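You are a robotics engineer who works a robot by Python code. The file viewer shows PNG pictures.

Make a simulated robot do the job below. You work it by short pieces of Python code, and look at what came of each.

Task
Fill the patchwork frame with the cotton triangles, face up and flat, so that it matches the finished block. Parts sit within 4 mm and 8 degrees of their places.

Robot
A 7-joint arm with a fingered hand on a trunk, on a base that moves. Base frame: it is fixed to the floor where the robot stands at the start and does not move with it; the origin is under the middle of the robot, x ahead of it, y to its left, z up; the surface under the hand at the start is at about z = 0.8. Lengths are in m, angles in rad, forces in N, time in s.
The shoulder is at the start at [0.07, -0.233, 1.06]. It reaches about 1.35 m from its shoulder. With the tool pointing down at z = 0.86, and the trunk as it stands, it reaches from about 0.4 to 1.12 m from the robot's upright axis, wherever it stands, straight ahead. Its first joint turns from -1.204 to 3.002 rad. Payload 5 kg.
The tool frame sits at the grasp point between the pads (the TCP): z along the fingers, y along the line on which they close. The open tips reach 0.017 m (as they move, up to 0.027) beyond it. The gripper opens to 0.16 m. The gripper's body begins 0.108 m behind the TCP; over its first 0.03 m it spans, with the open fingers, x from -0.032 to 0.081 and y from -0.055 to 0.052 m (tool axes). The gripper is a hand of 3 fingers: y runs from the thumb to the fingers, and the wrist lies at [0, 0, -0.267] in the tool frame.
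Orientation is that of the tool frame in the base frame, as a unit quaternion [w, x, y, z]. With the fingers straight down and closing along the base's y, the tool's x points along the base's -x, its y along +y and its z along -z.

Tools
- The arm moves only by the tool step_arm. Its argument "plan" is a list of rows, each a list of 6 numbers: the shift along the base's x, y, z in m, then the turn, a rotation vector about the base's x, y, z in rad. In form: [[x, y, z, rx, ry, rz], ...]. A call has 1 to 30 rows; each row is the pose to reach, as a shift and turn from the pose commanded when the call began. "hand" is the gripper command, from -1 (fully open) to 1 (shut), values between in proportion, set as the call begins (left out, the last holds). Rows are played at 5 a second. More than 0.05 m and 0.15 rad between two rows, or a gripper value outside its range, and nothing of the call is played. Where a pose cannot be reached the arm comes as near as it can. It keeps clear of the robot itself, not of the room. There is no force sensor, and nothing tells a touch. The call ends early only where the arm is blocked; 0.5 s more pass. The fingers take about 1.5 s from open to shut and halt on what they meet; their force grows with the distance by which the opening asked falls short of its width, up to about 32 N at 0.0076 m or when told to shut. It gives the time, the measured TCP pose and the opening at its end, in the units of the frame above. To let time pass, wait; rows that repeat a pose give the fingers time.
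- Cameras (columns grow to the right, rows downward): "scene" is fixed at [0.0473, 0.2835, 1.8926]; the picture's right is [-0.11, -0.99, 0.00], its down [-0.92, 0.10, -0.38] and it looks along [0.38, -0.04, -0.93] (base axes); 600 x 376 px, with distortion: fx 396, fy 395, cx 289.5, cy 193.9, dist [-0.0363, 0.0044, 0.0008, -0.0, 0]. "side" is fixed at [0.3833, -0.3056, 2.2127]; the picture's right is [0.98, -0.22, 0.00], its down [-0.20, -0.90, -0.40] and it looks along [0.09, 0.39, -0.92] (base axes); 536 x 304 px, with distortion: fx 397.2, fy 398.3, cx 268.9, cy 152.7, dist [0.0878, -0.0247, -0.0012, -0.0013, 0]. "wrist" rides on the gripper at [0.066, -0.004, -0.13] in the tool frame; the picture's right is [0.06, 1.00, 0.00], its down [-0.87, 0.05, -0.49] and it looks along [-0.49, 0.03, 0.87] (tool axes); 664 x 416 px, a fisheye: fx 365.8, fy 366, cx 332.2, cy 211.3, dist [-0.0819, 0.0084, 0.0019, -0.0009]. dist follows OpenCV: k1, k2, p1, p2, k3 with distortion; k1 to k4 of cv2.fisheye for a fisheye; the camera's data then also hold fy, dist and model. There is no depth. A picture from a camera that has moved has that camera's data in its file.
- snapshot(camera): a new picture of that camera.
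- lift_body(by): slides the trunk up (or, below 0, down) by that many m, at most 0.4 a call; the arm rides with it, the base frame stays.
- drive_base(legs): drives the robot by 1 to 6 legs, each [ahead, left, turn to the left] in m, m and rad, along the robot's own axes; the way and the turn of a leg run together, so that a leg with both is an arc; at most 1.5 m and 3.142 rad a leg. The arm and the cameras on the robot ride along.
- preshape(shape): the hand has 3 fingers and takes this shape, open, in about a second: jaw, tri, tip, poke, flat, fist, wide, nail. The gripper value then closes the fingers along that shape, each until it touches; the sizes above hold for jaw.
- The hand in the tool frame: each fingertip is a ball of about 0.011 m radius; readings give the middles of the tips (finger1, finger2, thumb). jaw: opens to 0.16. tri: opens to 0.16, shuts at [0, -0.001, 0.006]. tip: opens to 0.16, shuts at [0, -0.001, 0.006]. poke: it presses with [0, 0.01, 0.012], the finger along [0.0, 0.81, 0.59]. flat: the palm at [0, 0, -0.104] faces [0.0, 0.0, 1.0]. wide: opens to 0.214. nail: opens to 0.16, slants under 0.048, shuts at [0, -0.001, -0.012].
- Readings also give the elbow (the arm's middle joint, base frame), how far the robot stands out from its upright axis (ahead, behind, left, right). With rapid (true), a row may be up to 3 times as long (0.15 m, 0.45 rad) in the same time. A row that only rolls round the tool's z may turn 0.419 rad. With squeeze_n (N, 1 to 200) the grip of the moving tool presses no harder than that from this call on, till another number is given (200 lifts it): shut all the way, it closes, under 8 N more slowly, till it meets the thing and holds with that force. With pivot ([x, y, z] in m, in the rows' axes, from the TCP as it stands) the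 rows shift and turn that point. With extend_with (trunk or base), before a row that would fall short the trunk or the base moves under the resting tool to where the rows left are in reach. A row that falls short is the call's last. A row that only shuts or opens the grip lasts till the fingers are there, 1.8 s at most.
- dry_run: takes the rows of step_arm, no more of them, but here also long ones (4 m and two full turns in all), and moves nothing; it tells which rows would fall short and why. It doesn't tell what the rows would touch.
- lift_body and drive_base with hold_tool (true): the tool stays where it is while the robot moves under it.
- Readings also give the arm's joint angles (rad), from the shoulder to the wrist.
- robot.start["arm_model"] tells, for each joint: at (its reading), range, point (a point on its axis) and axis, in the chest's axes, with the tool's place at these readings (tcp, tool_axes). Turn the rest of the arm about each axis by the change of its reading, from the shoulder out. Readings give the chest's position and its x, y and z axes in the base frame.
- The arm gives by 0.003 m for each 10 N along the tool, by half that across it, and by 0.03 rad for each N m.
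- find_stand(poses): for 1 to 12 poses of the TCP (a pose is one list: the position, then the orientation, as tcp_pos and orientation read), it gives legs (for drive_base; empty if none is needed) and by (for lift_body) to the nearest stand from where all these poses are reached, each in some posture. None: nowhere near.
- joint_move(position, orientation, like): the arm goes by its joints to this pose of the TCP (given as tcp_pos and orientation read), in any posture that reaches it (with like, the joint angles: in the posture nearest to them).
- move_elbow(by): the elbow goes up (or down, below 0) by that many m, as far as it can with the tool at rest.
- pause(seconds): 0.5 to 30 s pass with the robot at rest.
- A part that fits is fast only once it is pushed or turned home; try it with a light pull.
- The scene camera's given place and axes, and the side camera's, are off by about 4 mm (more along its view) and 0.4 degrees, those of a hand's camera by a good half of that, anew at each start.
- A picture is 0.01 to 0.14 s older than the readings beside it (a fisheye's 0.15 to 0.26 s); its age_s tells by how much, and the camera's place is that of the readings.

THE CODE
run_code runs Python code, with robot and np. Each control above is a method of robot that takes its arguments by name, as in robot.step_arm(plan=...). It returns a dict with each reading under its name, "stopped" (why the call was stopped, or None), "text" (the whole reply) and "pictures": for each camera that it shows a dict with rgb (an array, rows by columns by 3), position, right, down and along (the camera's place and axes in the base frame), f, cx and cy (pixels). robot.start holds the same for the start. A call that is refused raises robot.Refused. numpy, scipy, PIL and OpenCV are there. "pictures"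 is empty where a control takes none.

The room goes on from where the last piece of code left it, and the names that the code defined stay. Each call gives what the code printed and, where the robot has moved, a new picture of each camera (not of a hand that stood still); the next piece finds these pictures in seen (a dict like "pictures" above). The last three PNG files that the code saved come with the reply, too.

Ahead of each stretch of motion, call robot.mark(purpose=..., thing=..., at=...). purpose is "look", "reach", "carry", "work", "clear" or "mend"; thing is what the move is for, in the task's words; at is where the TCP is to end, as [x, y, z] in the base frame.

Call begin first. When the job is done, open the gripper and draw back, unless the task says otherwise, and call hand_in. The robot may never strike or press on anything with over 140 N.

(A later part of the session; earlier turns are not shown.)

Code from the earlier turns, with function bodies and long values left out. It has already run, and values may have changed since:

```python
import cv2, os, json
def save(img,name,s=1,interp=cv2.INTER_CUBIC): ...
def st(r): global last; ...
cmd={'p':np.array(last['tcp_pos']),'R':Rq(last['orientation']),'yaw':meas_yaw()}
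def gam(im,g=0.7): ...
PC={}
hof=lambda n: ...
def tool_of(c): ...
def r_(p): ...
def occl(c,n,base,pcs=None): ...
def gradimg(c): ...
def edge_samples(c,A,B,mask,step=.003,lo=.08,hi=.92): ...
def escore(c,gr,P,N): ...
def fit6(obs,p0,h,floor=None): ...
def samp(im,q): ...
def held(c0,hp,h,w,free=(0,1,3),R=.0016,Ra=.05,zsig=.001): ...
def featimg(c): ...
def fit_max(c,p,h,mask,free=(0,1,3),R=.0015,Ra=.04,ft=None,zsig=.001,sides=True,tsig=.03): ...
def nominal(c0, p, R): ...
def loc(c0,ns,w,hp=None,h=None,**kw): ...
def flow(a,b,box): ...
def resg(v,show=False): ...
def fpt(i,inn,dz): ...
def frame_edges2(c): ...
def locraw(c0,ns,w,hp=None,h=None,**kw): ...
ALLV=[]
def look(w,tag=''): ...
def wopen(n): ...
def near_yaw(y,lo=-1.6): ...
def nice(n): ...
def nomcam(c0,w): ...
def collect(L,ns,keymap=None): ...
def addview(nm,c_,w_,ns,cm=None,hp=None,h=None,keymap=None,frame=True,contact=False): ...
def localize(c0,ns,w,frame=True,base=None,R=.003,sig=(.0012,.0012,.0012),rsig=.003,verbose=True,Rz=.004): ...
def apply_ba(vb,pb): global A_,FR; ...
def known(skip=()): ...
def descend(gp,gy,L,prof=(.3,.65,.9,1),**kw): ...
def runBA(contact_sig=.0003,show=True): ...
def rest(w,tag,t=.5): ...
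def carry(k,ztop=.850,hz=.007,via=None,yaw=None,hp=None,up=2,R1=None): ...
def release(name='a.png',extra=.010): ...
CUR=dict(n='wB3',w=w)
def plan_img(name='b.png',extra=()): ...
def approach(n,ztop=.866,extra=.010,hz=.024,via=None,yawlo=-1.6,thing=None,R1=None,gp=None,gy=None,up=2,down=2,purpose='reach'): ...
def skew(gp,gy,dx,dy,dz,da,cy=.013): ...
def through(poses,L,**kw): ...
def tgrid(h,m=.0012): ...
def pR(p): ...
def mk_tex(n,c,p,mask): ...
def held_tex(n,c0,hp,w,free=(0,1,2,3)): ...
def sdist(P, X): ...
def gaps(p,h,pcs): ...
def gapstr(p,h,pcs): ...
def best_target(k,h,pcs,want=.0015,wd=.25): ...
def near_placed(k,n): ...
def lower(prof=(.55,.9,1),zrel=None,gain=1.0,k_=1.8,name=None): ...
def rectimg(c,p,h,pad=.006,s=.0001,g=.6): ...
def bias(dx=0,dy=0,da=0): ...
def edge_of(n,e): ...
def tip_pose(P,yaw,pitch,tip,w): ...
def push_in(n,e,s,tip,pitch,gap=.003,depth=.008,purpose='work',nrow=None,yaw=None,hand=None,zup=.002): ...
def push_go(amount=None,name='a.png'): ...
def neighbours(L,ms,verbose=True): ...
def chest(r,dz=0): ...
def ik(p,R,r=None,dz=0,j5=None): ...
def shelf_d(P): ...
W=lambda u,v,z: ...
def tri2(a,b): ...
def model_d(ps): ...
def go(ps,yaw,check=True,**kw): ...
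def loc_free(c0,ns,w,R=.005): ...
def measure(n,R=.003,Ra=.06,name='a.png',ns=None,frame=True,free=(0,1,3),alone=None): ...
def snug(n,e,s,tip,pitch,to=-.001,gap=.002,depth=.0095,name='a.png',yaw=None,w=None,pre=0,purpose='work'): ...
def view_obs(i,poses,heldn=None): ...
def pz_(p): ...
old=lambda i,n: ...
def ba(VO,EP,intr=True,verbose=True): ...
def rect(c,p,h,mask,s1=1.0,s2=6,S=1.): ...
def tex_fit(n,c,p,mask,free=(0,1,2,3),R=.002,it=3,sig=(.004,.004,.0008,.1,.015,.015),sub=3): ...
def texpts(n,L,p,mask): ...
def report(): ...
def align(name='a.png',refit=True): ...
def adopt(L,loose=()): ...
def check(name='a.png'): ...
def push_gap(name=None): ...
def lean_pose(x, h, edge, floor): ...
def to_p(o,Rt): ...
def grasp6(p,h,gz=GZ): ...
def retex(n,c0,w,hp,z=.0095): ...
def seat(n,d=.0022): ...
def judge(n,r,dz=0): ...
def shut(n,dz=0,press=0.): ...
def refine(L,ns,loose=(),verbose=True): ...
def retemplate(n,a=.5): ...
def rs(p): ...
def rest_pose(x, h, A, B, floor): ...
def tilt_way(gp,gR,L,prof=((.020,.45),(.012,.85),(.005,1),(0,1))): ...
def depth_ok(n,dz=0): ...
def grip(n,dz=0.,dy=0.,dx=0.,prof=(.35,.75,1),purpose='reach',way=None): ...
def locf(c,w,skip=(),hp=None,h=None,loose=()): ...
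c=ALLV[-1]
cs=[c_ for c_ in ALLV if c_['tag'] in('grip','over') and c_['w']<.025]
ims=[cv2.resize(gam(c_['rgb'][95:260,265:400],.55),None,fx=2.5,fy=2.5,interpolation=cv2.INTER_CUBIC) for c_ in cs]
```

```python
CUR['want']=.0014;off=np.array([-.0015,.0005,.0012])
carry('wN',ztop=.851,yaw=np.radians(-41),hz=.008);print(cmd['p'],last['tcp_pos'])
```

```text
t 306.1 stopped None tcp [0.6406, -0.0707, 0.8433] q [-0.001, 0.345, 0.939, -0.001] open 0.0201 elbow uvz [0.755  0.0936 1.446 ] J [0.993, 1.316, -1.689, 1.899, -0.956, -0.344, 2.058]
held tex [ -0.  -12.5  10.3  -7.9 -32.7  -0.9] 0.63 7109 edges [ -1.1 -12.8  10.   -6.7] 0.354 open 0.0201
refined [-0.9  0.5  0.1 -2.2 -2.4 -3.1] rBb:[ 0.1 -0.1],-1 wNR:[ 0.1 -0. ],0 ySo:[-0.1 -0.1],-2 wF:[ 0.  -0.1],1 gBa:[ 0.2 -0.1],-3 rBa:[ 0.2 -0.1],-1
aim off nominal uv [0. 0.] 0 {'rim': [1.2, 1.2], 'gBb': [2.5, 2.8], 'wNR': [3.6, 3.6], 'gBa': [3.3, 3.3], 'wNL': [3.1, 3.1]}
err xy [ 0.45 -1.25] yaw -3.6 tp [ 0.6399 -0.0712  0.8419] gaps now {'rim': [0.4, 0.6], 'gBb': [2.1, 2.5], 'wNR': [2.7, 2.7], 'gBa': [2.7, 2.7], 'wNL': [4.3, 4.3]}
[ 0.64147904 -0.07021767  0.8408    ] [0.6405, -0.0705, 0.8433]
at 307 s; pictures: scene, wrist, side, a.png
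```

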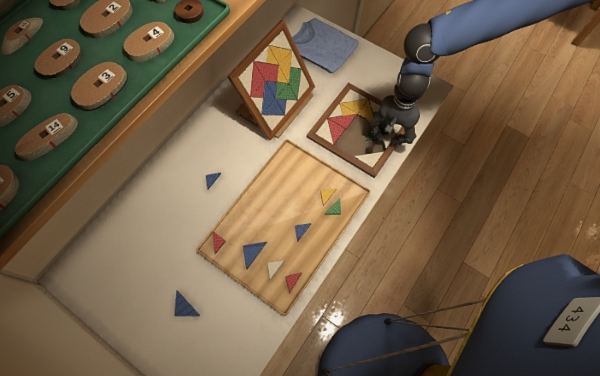

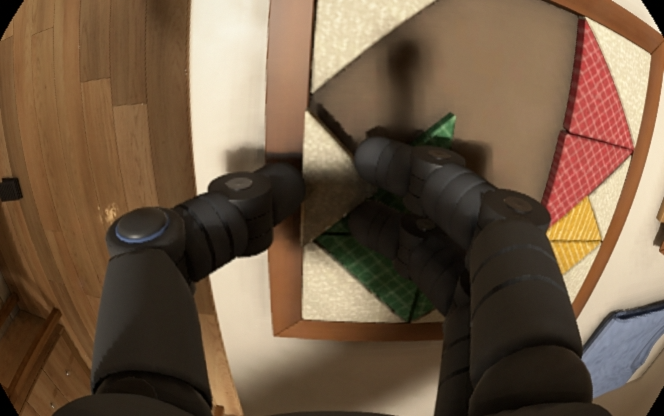

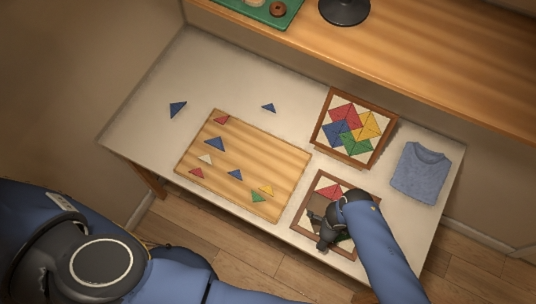

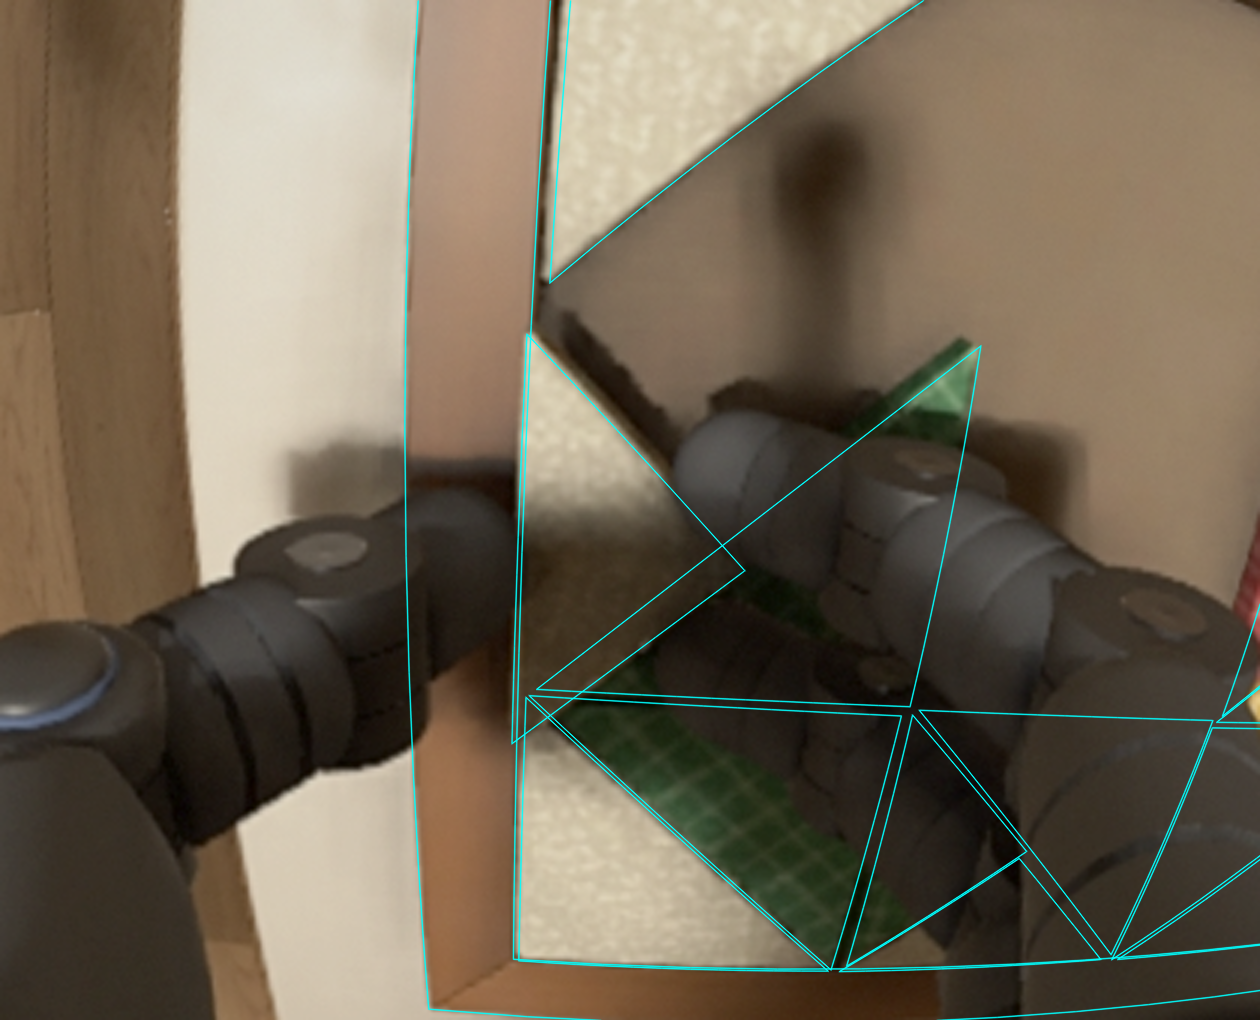

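```python
bias(0,.7);lower(gain=.9)
if CUR['mingap']>.0009 and CUR['worst']<.0015: release()
```

```text
t 307.4 stopped None tcp [0.6399, -0.0685, 0.8359] q [0.0, 0.341, 0.94, -0.002] open 0.0201 elbow uvz [0.7543 0.0995 1.4457] J [0.986, 1.306, -1.691, 1.887, -0.948, -0.344, 2.044]
held tex [  0.2 -12.4   9.9  -6.9 -20.8  -6.1] 0.64 7085 edges [ -1.2 -13.   10.  -12.5] 0.395 open 0.0201
refined [-0.8  0.5  0.  -2.7 -2.8 -2. ] rBb:[ 0.1 -0. ],-1 wNR:[ 0.2 -0. ],0 ySo:[-0.1 -0. ],0 wF:[ 0.  -0.1],-2 gBa:[0.1 0. ],4 rBa:[0.3 0. ],-1
aim off nominal uv [0. 0.] 0 {'rim': [1.2, 1.2], 'gBb': [2.5, 2.8], 'wNR': [3.6, 3.6], 'gBa': [3.3, 3.3], 'wNL': [3.1, 3.1]}
err xy [-0.16  0.64] yaw 6.1 tp [ 0.6399 -0.0689  0.8345] gaps now {'rim': [2.0, 2.5], 'gBb': [2.3, 2.3], 'wNR': [4.3, 4.3], 'gBa': [3.7, 3.8], 'wNL': [2.2, 2.2]}
worst corner mm 0.84 min gap 2.04
t 308.9 stopped None tcp [0.6399, -0.0687, 0.8359] q [0.0, 0.341, 0.94, -0.002] open 0.0299 elbow uvz [0.7543 0.0995 1.4457] J [0.984, 1.306, -1.691, 1.887, -0.948, -0.344, 2.044]
refined [-0.8  0.4 -0.1 -2.  -3.1 -1.9] rBb:[ 0.1 -0.1],0 gBb:[-0.1 -0. ],9 wNR:[ 0.2 -0. ],0 ySo:[-0.1 -0.1],-2 wF:[ 0.  -0.1],-1 gBa:[ 0.2 -0. ],1 rBa:[ 0.3 -0. ],-1
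tex 0.61 edges-tex [-0.1  0.3  4.4] 0.43 corner heights [1.6 3.  1.3] 0.61 FLAT
placed wN err uv [-0.7  0.7] -1.4 slide in tool axes [ 0.22 -0.43] -7.5 gaps {'rim': [1.8, 1.9], 'gBb': [2.6, 2.9], 'wNR': [4.3, 4.3], 'gBa': [4.0, 4.0], 'wNL': [2.1, 2.1]}
at 309 s; pictures: scene, wrist, side, a.png
```

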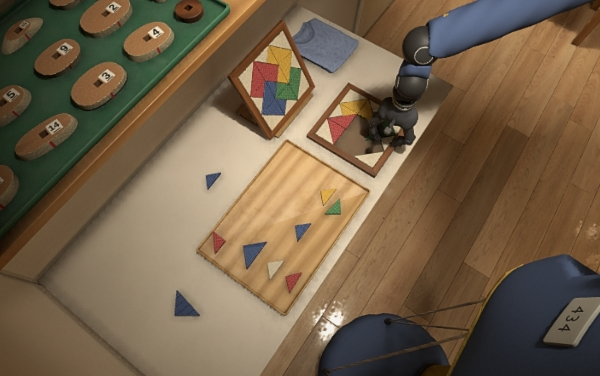

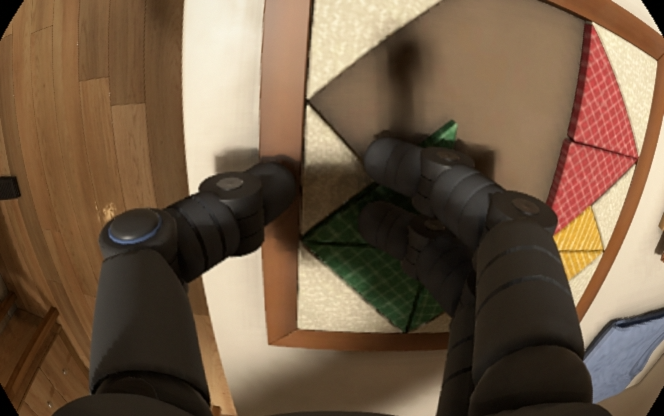

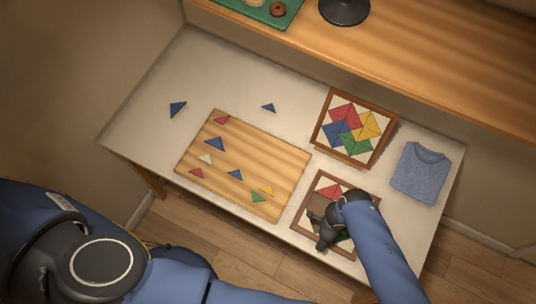

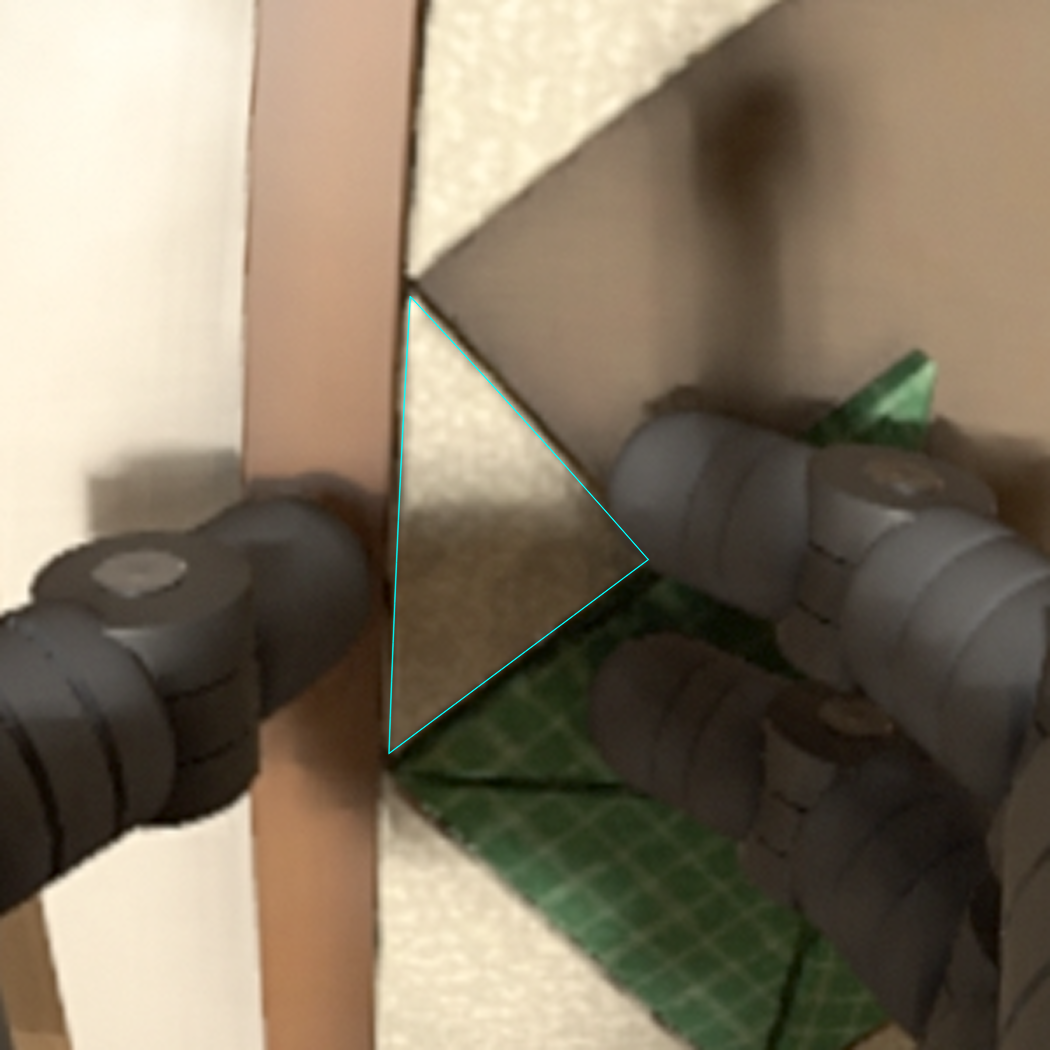

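```python
retemplate('wS2',.5)
print(PC['wB2']['in'],edge_of('wB2','hyp'),CUR['w'])
snug('wB2','hyp',.048,'fingers',.14,to=-.0004,w=CUR['w'],pre=3)
```

```text
wNL (array([ 0.60491134, -0.05480968]), array([-0.06470628,  0.99790435]), array([0.99790435, 0.06470628])) 0.030100000000000002
out 2.0 push 2.4 tips z [0.8182 0.8182 0.827 ]
t 311.4 stopped None tcp [0.5855, -0.0075, 0.8294] q [-0.048, 0.684, 0.726, -0.051] open 0.0301 elbow uvz [0.7288 0.1447 1.4128] J [0.972, 1.197, -1.641, 1.861, -1.035, -0.239, 2.95]
refined [0.1 0.  0.2 1.1 0.4 0.1] rBb:[ 0.1 -0.2],-1 yBa:[0.  0.1],3 yBb:[ 0. -0.],4 ySo:[-0.  -0.1],2 rBa:[ 0.1 -0.2],-1
cc None tip gap -1.08 tip z [0.8186 0.8183] edge out of place 0.44 {'rim': [1.1, 1.5], 'wN': [2.3, 2.3]}
rBb [0.6 0.2] 0.9; yBa [ 1.  -0.4] 0.5; yBb [-0.5  0.5] 0.2; gBb [0.6 0.9] 0.3; wN [-0.9  0.7] 0.1; gSo [-0.5  0.9] 0.8; wNR [0.1 0. ] -0.3; ySo [ 1.  -1.1] 0.7; wF [ 2.3 -0.3] 0.6; wR [ 0.1 -1.1] 0.6; gBa [ 0.9 -0.2] -0.2; wFR [0.  0.5] 0.4; wFL [ 0.1 -0. ] 0.3; wNL [0.5 0.1] -0.3; rBa [0.4 2.2] 0.1;
at 312 s; pictures: scene, wrist, side, a.png
```

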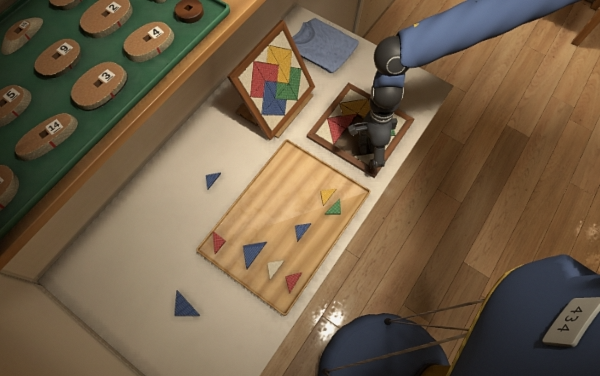

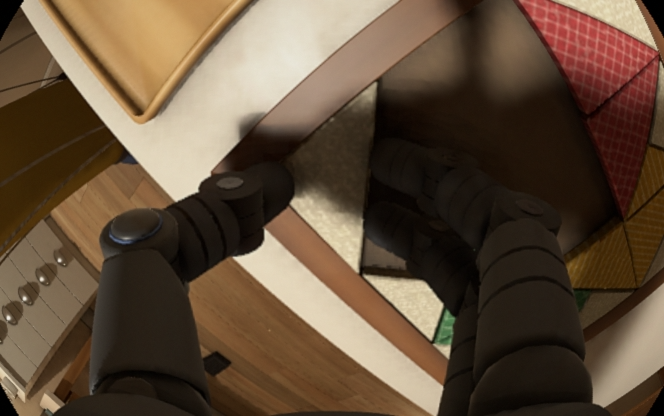

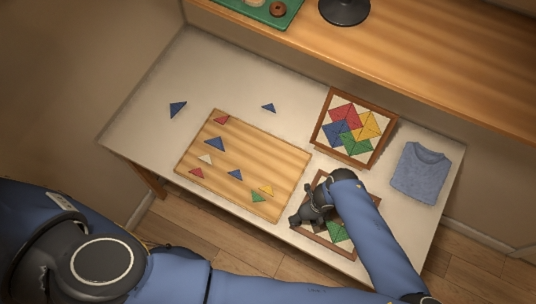

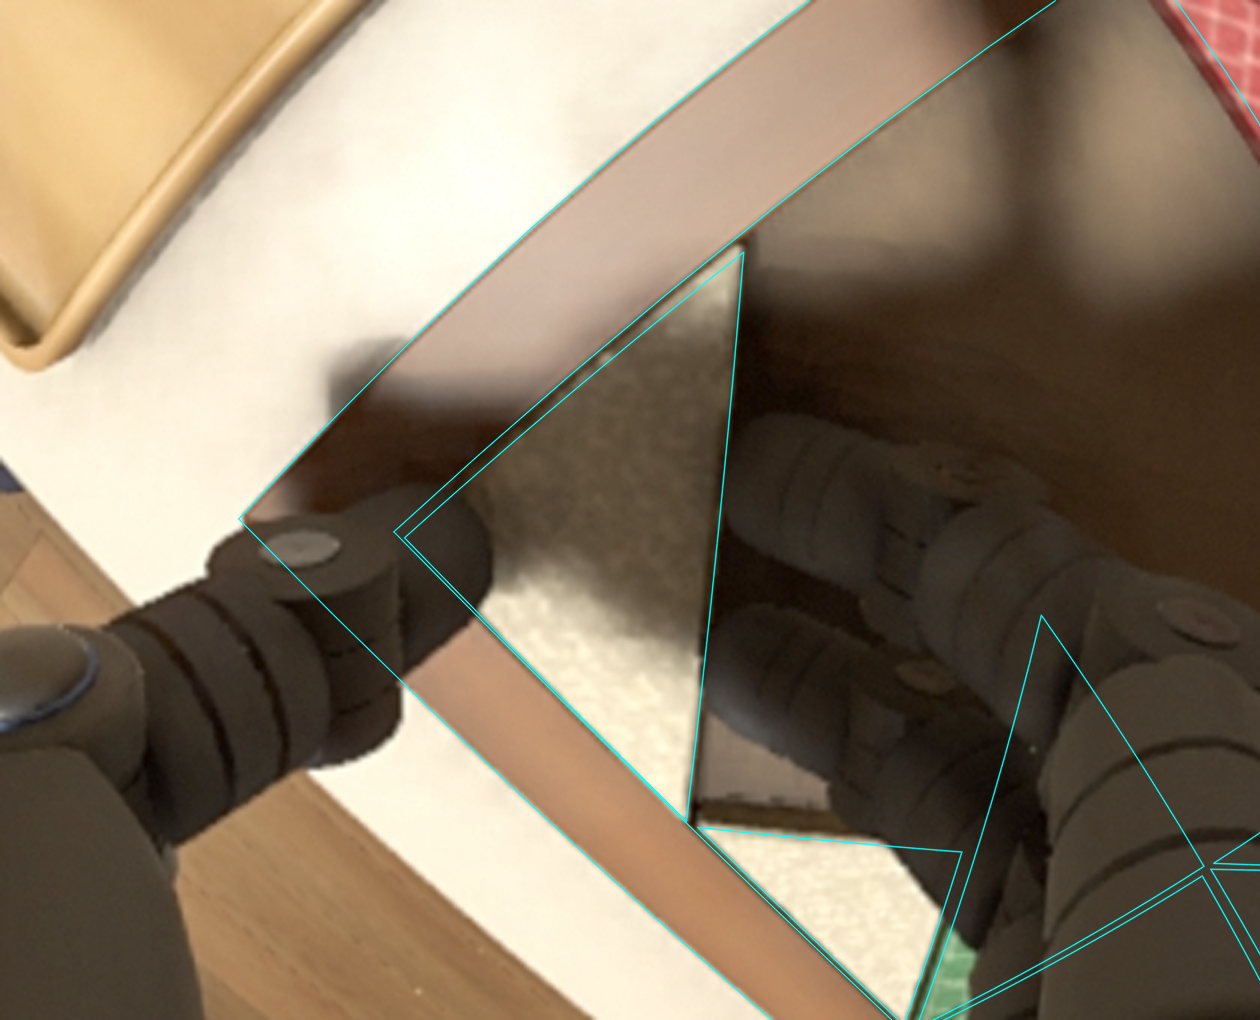

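```python
def judge(n,r,dz=0):
    F=np.array(r['fingertips']);wo=.5*r['opening']+.5*(F[:2,1].mean()-F[2,1]-.0228)
    h=hof(n);c=look(wo,'grip');CUR['gpic']=c;h0=np.array([0,-(h/2-.0044),.0096+dz,0]);o=held_tex(n,c,h0,wo,(0,1,2,3,4,5));hp=o[0];print('opening',round(wo,4),'in hand',np.round(hp*1e3,1),o[1:])
    CUR['z0']=float(np.clip(hp[2],.008+dz,.010+dz));CUR['hp']=np.r_[hp[:2],CUR['z0'],hp[3]]
    CUR['ok']=bool(-.0055<wo-wopen(n)<-.0005 and o[1]>.4 and hp[2]<.0106 and abs(hp[0]+hp[3]*h)<.0025 and np.abs(hp[4:]).max()<.06);print('grip ok',CUR['ok']);return r
def zinfo():
    c=ALLV[-1];print('z cmd',round(cmd['p'][2],4),'readings',last['tcp_pos'][2],round(tool_of(c)[0][2],4),'vision',round(CUR['L']['tp'][2],4))
print(wopen('bS1'),wopen('bB1'))
approach('bS1',ztop=.854,hz=.022,extra=.008);measure('bS1',alone=['bS1','yS1','gS2']);zinfo()
```

```text
0.02194846166531562 0.036397037064272664
t 314.9 stopped None tcp [0.3792, 0.2233, 0.8452] q [0.0, 0.354, 0.935, 0.001] open 0.0318 elbow uvz [0.545  0.3505 1.3246] J [1.084, 0.682, -1.724, 1.955, -1.269, -0.529, 2.813]
   bS1 [-0.8  1.6  1.3 -2.5] 0.384 [74, 61, 39]
   yS1 [-3.3  3.2  1.7 -2.2] 0.317 [86, 61, 43]
   gS2 [ 0.8 -0.6 -2.6 -0.4] 0.406 [39, 61, 81]
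camera z corrected by -0.16
bS1 moved [ 0.  0.  0. -0.] 0.384 [73, 61, 39] z by size 1.0 tp [0.3796 0.2249 0.8448]
clear {}
z cmd 0.8438 readings 0.8453 0.8445 vision 0.8448
at 315 s; pictures: scene, wrist, side, a.png
```

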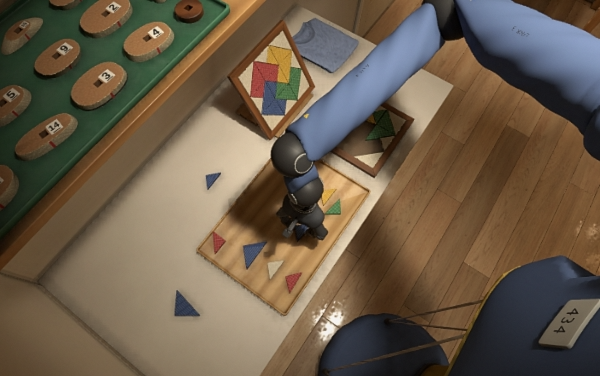

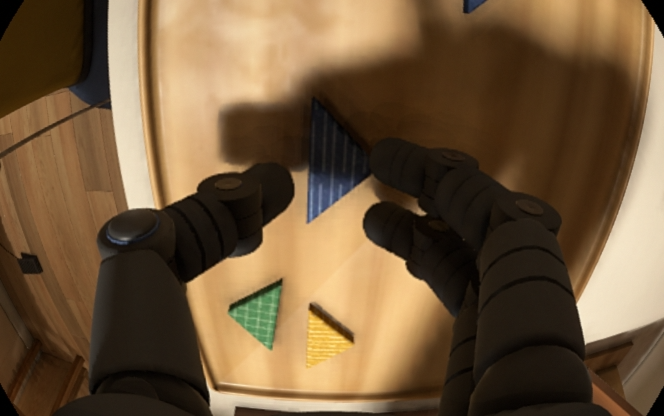

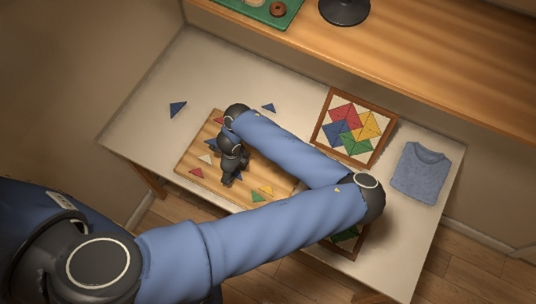

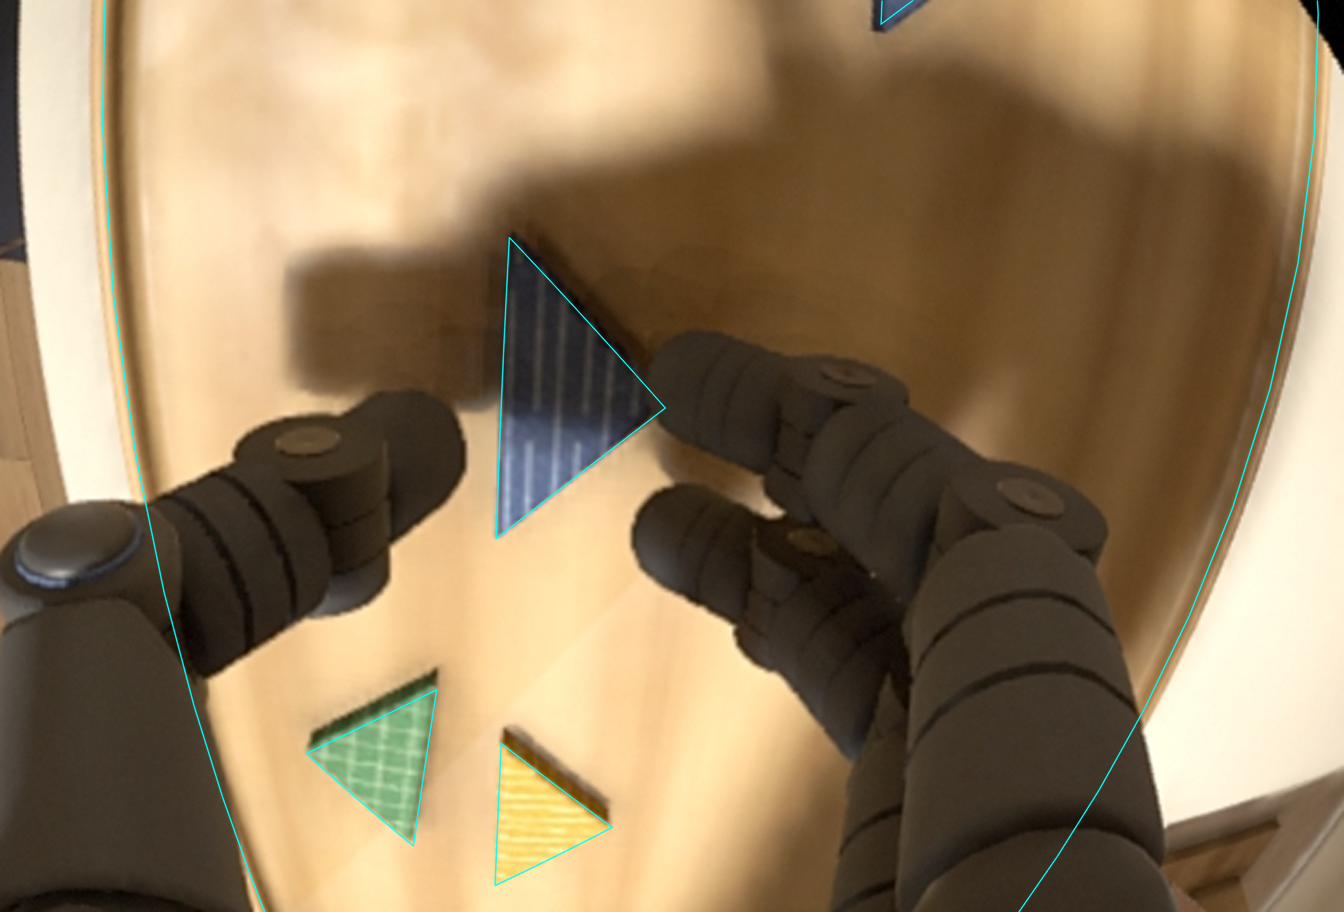

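```python
grip('bS1',dz=-.0003)
CUR['want']=.0014
if CUR['ok']: carry('bSo',ztop=.851,yaw=np.radians(229),hz=.008)
```

```text
t 316.5 stopped None tcp [0.379, 0.2263, 0.8237] q [0.001, 0.359, 0.933, 0.001] open 0.0318 elbow uvz [0.5377 0.3448 1.3119] J [1.058, 0.674, -1.726, 1.915, -1.237, -0.541, 2.78]
before closing [  0.5 -13.2   9.1   4. ] (0.96, 7402)
t 318.1 stopped None tcp [0.3791, 0.2264, 0.8239] q [0.001, 0.359, 0.933, 0.001] open 0.0198 elbow uvz [0.5406 0.3451 1.315 ] J [1.058, 0.674, -1.726, 1.915, -1.237, -0.541, 2.78]
[[0.0149, 0.0184, 0.006], [-0.015, 0.0191, 0.0053], [0.0004, -0.0226, 0.0054]]
opening 0.0192 in hand [  0.2 -13.   10.    6.2   1.9  -0.8] (0.96, 6877)
grip ok True
t 324.3 stopped None tcp [0.638, -0.0401, 0.8438] q [0.001, 0.91, 0.415, -0.003] open 0.0194 elbow uvz [0.7381 0.158  1.4824] J [1.349, 1.227, -2.121, 1.89, -0.86, -0.293, -2.552]
held tex [  0.3 -13.   10.4   8.1   3.7   4.5] 0.96 6889 edges [  0.8 -12.8   9.7  14.5] 0.319 open 0.0194
refined [-0.1  0.1 -0.  -1.3  1.1 -1.7] yBb:[-0.1 -0.1],0 gBb:[-0.  -0.1],1 gSo:[-0.1 -0. ],-1 wNR:[ 0.1 -0. ],2 wR:[ 0. -0.],-1 gBa:[ 0. -0.],2
aim off nominal uv [-0.7  0.8] 1 {'rim': [3.0, 36.4], 'gBb': [2.1, 2.4], 'wN': [1.4, 1.4], 'wNL': [2.3, 2.3]}
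err xy [ 0.51 -1.77] yaw 2.0 tp [ 0.6379 -0.0403  0.8424] gaps now {'rim': [2.0, 35.5], 'gBb': [1.8, 1.9], 'wN': [-0.4, -0.1], 'wNL': [3.1, 3.1]}
at 325 s; pictures: scene, wrist, side, a.png
```

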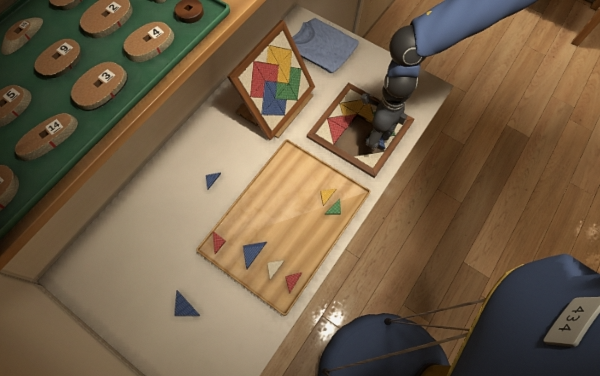

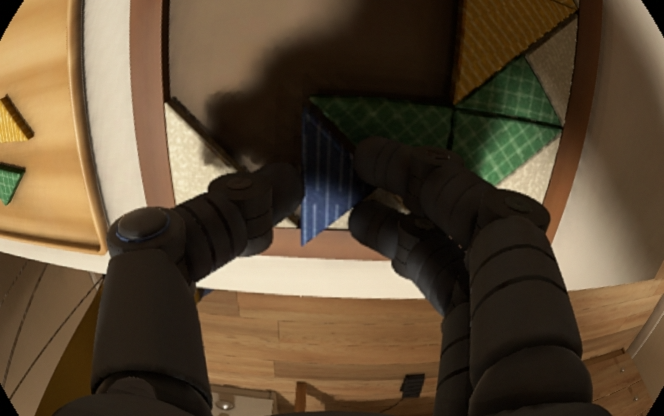

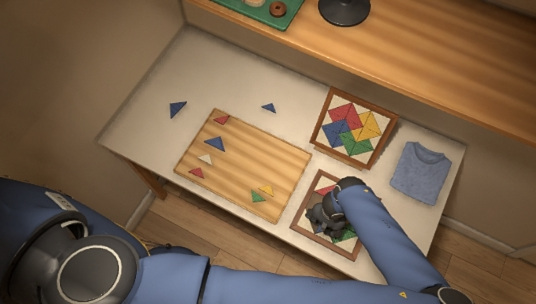

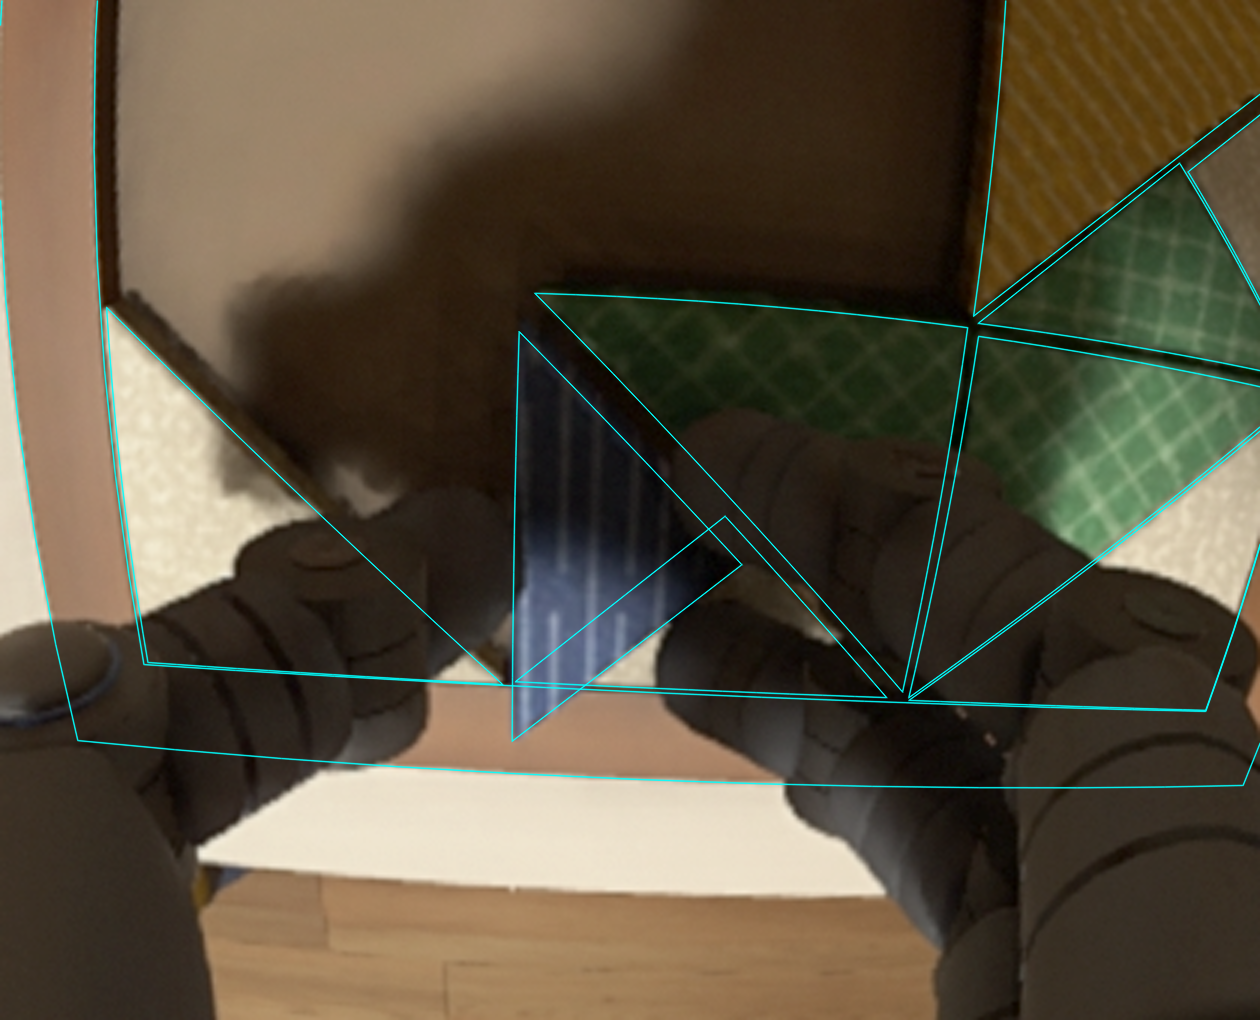

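```python
bias(.4,.6);lower(gain=.9)
if CUR['mingap']>.0007 and CUR['worst']<.0015: release()
```

```text
t 325.5 stopped None tcp [0.6369, -0.0372, 0.8365] q [0.002, 0.91, 0.414, -0.004] open 0.0194 elbow uvz [0.7344 0.1614 1.4812] J [1.335, 1.215, -2.121, 1.878, -0.85, -0.295, -2.552]
held tex [  0.2 -13.   10.4   8.1   6.9   2. ] 0.96 6881 edges [  0.8 -12.7   9.7  22.7] 0.282 open 0.0194
refined [-0.1  0.2 -0.  -2.   0.6 -1.9] yBb:[-0.1 -0.1],1 gBb:[-0.  -0.2],4 gSo:[-0.1 -0.1],1 wNR:[ 0.2 -0. ],6 wR:[-0. -0.],-1 gBa:[ 0. -0.],1
aim off nominal uv [-0.7  0.8] 1 {'rim': [3.0, 36.4], 'gBb': [2.0, 2.4], 'wN': [1.4, 1.4], 'wNL': [2.3, 2.3]}
err xy [-0.7  0.6] yaw 1.7 tp [ 0.6374 -0.038   0.8348] gaps now {'rim': [3.4, 36.9], 'gBb': [2.0, 2.3], 'wN': [1.9, 1.9], 'wNL': [2.4, 2.5]}
worst corner mm 0.98 min gap 1.85
t 327.0 stopped None tcp [0.6371, -0.0374, 0.8368] q [0.001, 0.911, 0.413, -0.002] open 0.029 elbow uvz [0.7344 0.1614 1.4812] J [1.337, 1.216, -2.121, 1.88, -0.85, -0.295, -2.552]
refined [-0.2  0.4 -0.1 -3.4  0.1 -2.6] yBb:[-0.1 -0.2],0 gBb:[-0.  -0.2],2 gSo:[-0.1 -0.1],1 wNR:[0.1 0. ],2 wR:[-0. -0.],-1 gBa:[ 0.  -0.1],1
tex 0.96 edges-tex [-0.7 -1.9  7. ] 0.36 corner heights [-0.1 -0.3 -0.4] 0.96 FLAT
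placed bSo err uv [-1.2  1.4] -13.0 slide in tool axes [ 0.41 -0.18] -15.5 gaps {'rim': [3.8, 36.8], 'gBb': [1.7, 2.4], 'wN': [2.0, 2.0], 'wNL': [2.2, 2.7]}
at 327 s; pictures: scene, wrist, side, a.png
```

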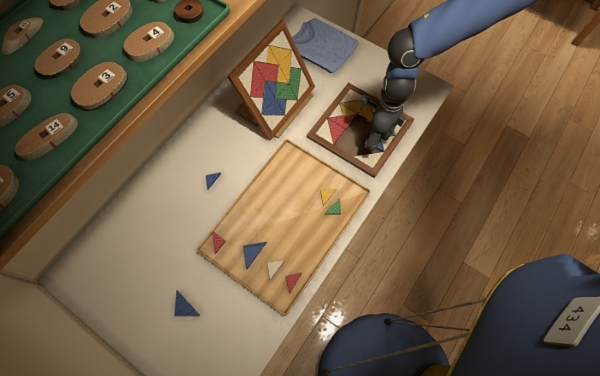

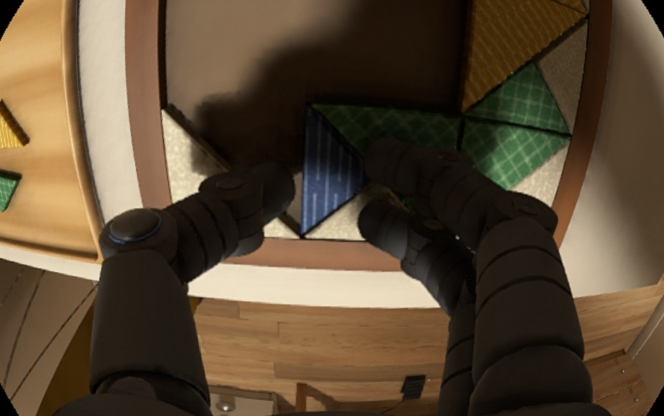

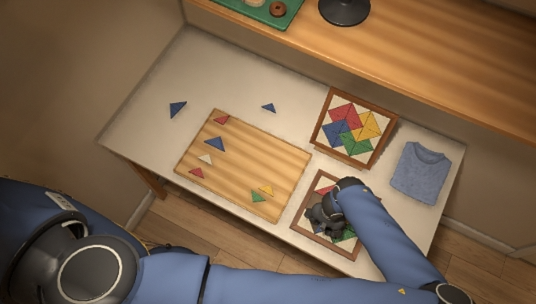

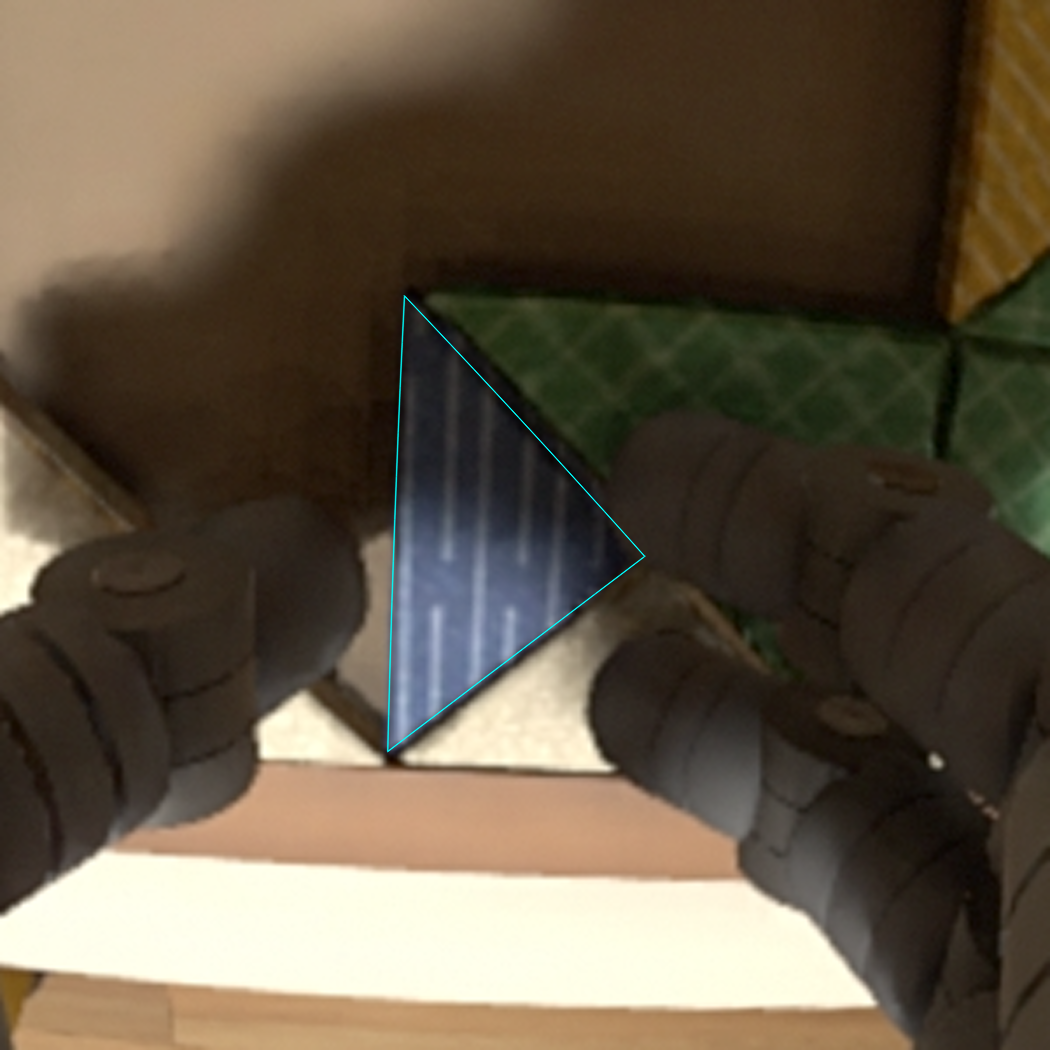

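```python
snug('bS1','hyp',.0335,'thumb',-.155,to=-.0003)
```

```text
out 1.2 push 1.5 tips z [0.8262 0.8262 0.8197]
t 328.3 stopped None tcp [0.6391, -0.04, 0.8306] q [0.071, 0.908, 0.412, 0.033] open 0.0297 elbow uvz [0.7174 0.197  1.4695] J [1.33, 1.143, -2.135, 1.894, -0.946, -0.449, -2.428]
refined [-0.3  0.2 -0.2 -2.5 -0.6 -2.6] yBb:[-0.  -0.1],2 gBb:[ 0.1 -0.1],3 wN:[-0.1 -0.1],3 bSo:[-0.4  0.1],-3 gSo:[-0. -0.],0 wNR:[0.1 0.1],2 wR:[-0.  0.],1 gBa:[ 0.1 -0. ],0
cc 0.95 tip gap -0.42 tip z [0.8195] edge out of place 0.39 {'rim': [3.6, 36.5], 'gBb': [1.0, 1.5], 'wN': [1.2, 1.4], 'wNL': [2.6, 2.8]}
rBb [0.6 0.2] 0.9; yBa [ 1.  -0.4] 0.5; yBb [-0.5  0.4] 0.2; gBb [0.8 0.9] 0.6; wN [-0.9  0.7] 0.1; bSo [-0.4  1.3] -0.9; gSo [-0.5  0.9] 0.8; wNR [0.1 0. ] -0.3; ySo [ 1.  -1.1] 0.7; wF [ 2.3 -0.3] 0.6; wR [ 0.1 -1.1] 0.6; gBa [ 0.9 -0.2] -0.2; wFR [0.  0.5] 0.4; wFL [ 0.1 -0. ] 0.3; wNL [0.5 0.1] -0.3; rBa [0.4 2.2] 0.1;
at 330 s; pictures: scene, wrist, side, a.png
```

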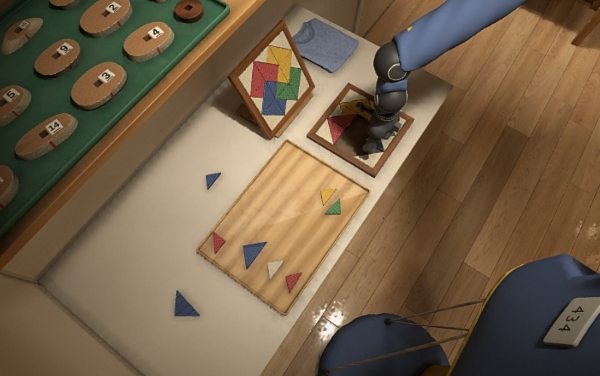

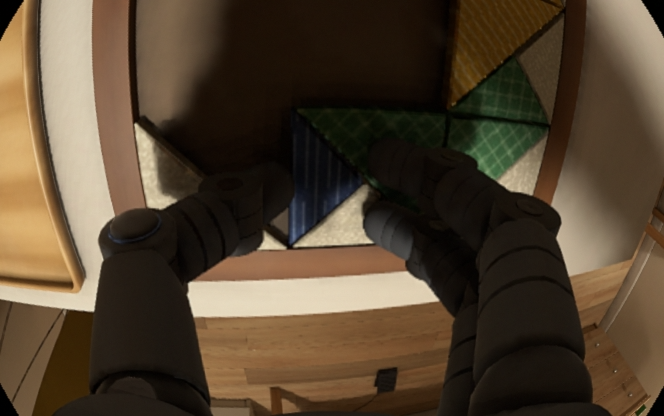

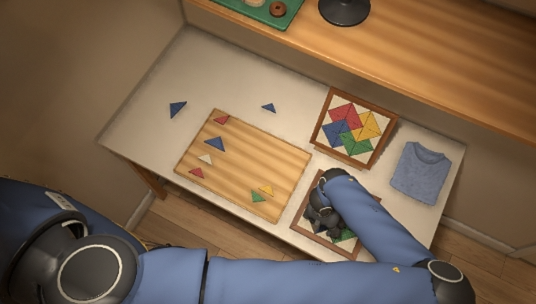

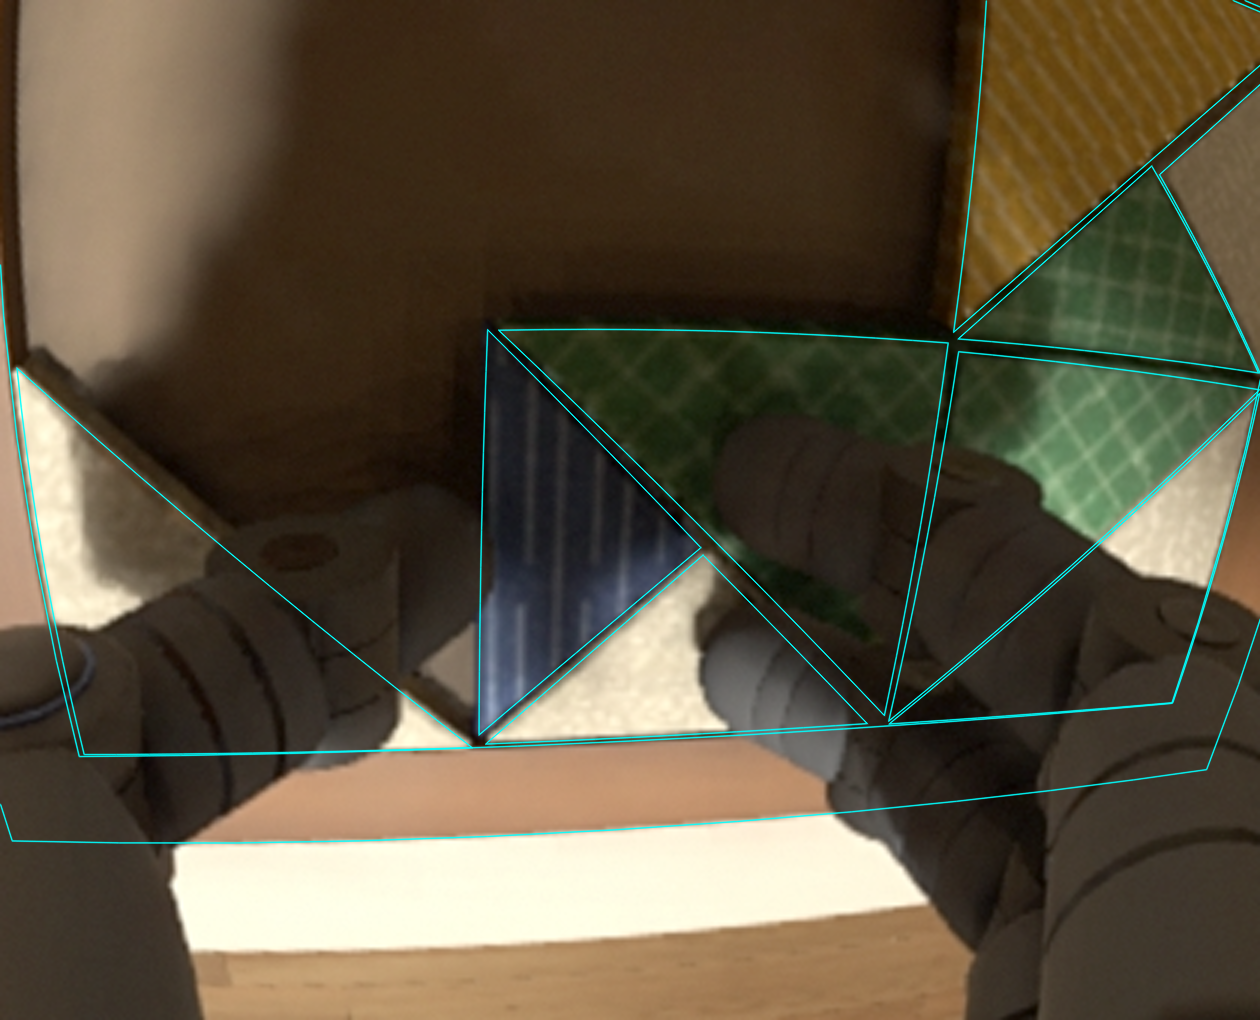

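```python
approach('bB1',ztop=.854,hz=.022,extra=.009);measure('bB1',alone=['bB1','rS1','wS1','rS2']);zinfo()
```

```text
t 335.8 stopped None tcp [0.3283, 0.3703, 0.8471] q [0.0, 0.343, 0.939, 0.0] open 0.0447 elbow uvz [0.4088 0.4317 1.3333] J [1.168, 0.408, -1.763, 1.717, -1.269, -0.421, 2.847]
   bB1 [ 0.3 -0.5 -0.5  1. ] 0.392 [121, 88, 62]
   rS1 [ 0.7 -0.6  0.  -5.1] 0.303 [43, 61, 86]
   wS1 [  1.1   0.4   0.  -17.6] 0.286 [86, 46, 1]
   rS2 [ 2.7  0.5  0.2 -4.9] 0.421 [86, 61, 86]
camera z corrected by 0.15
bB1 moved [-0.  0.  0.  0.] 0.392 [122, 88, 62] z by size -0.3 tp [0.3284 0.3709 0.8451]
clear {}
z cmd 0.8438 readings 0.8472 0.8455 vision 0.8451
at 336 s; pictures: scene, wrist, side, a.png
```

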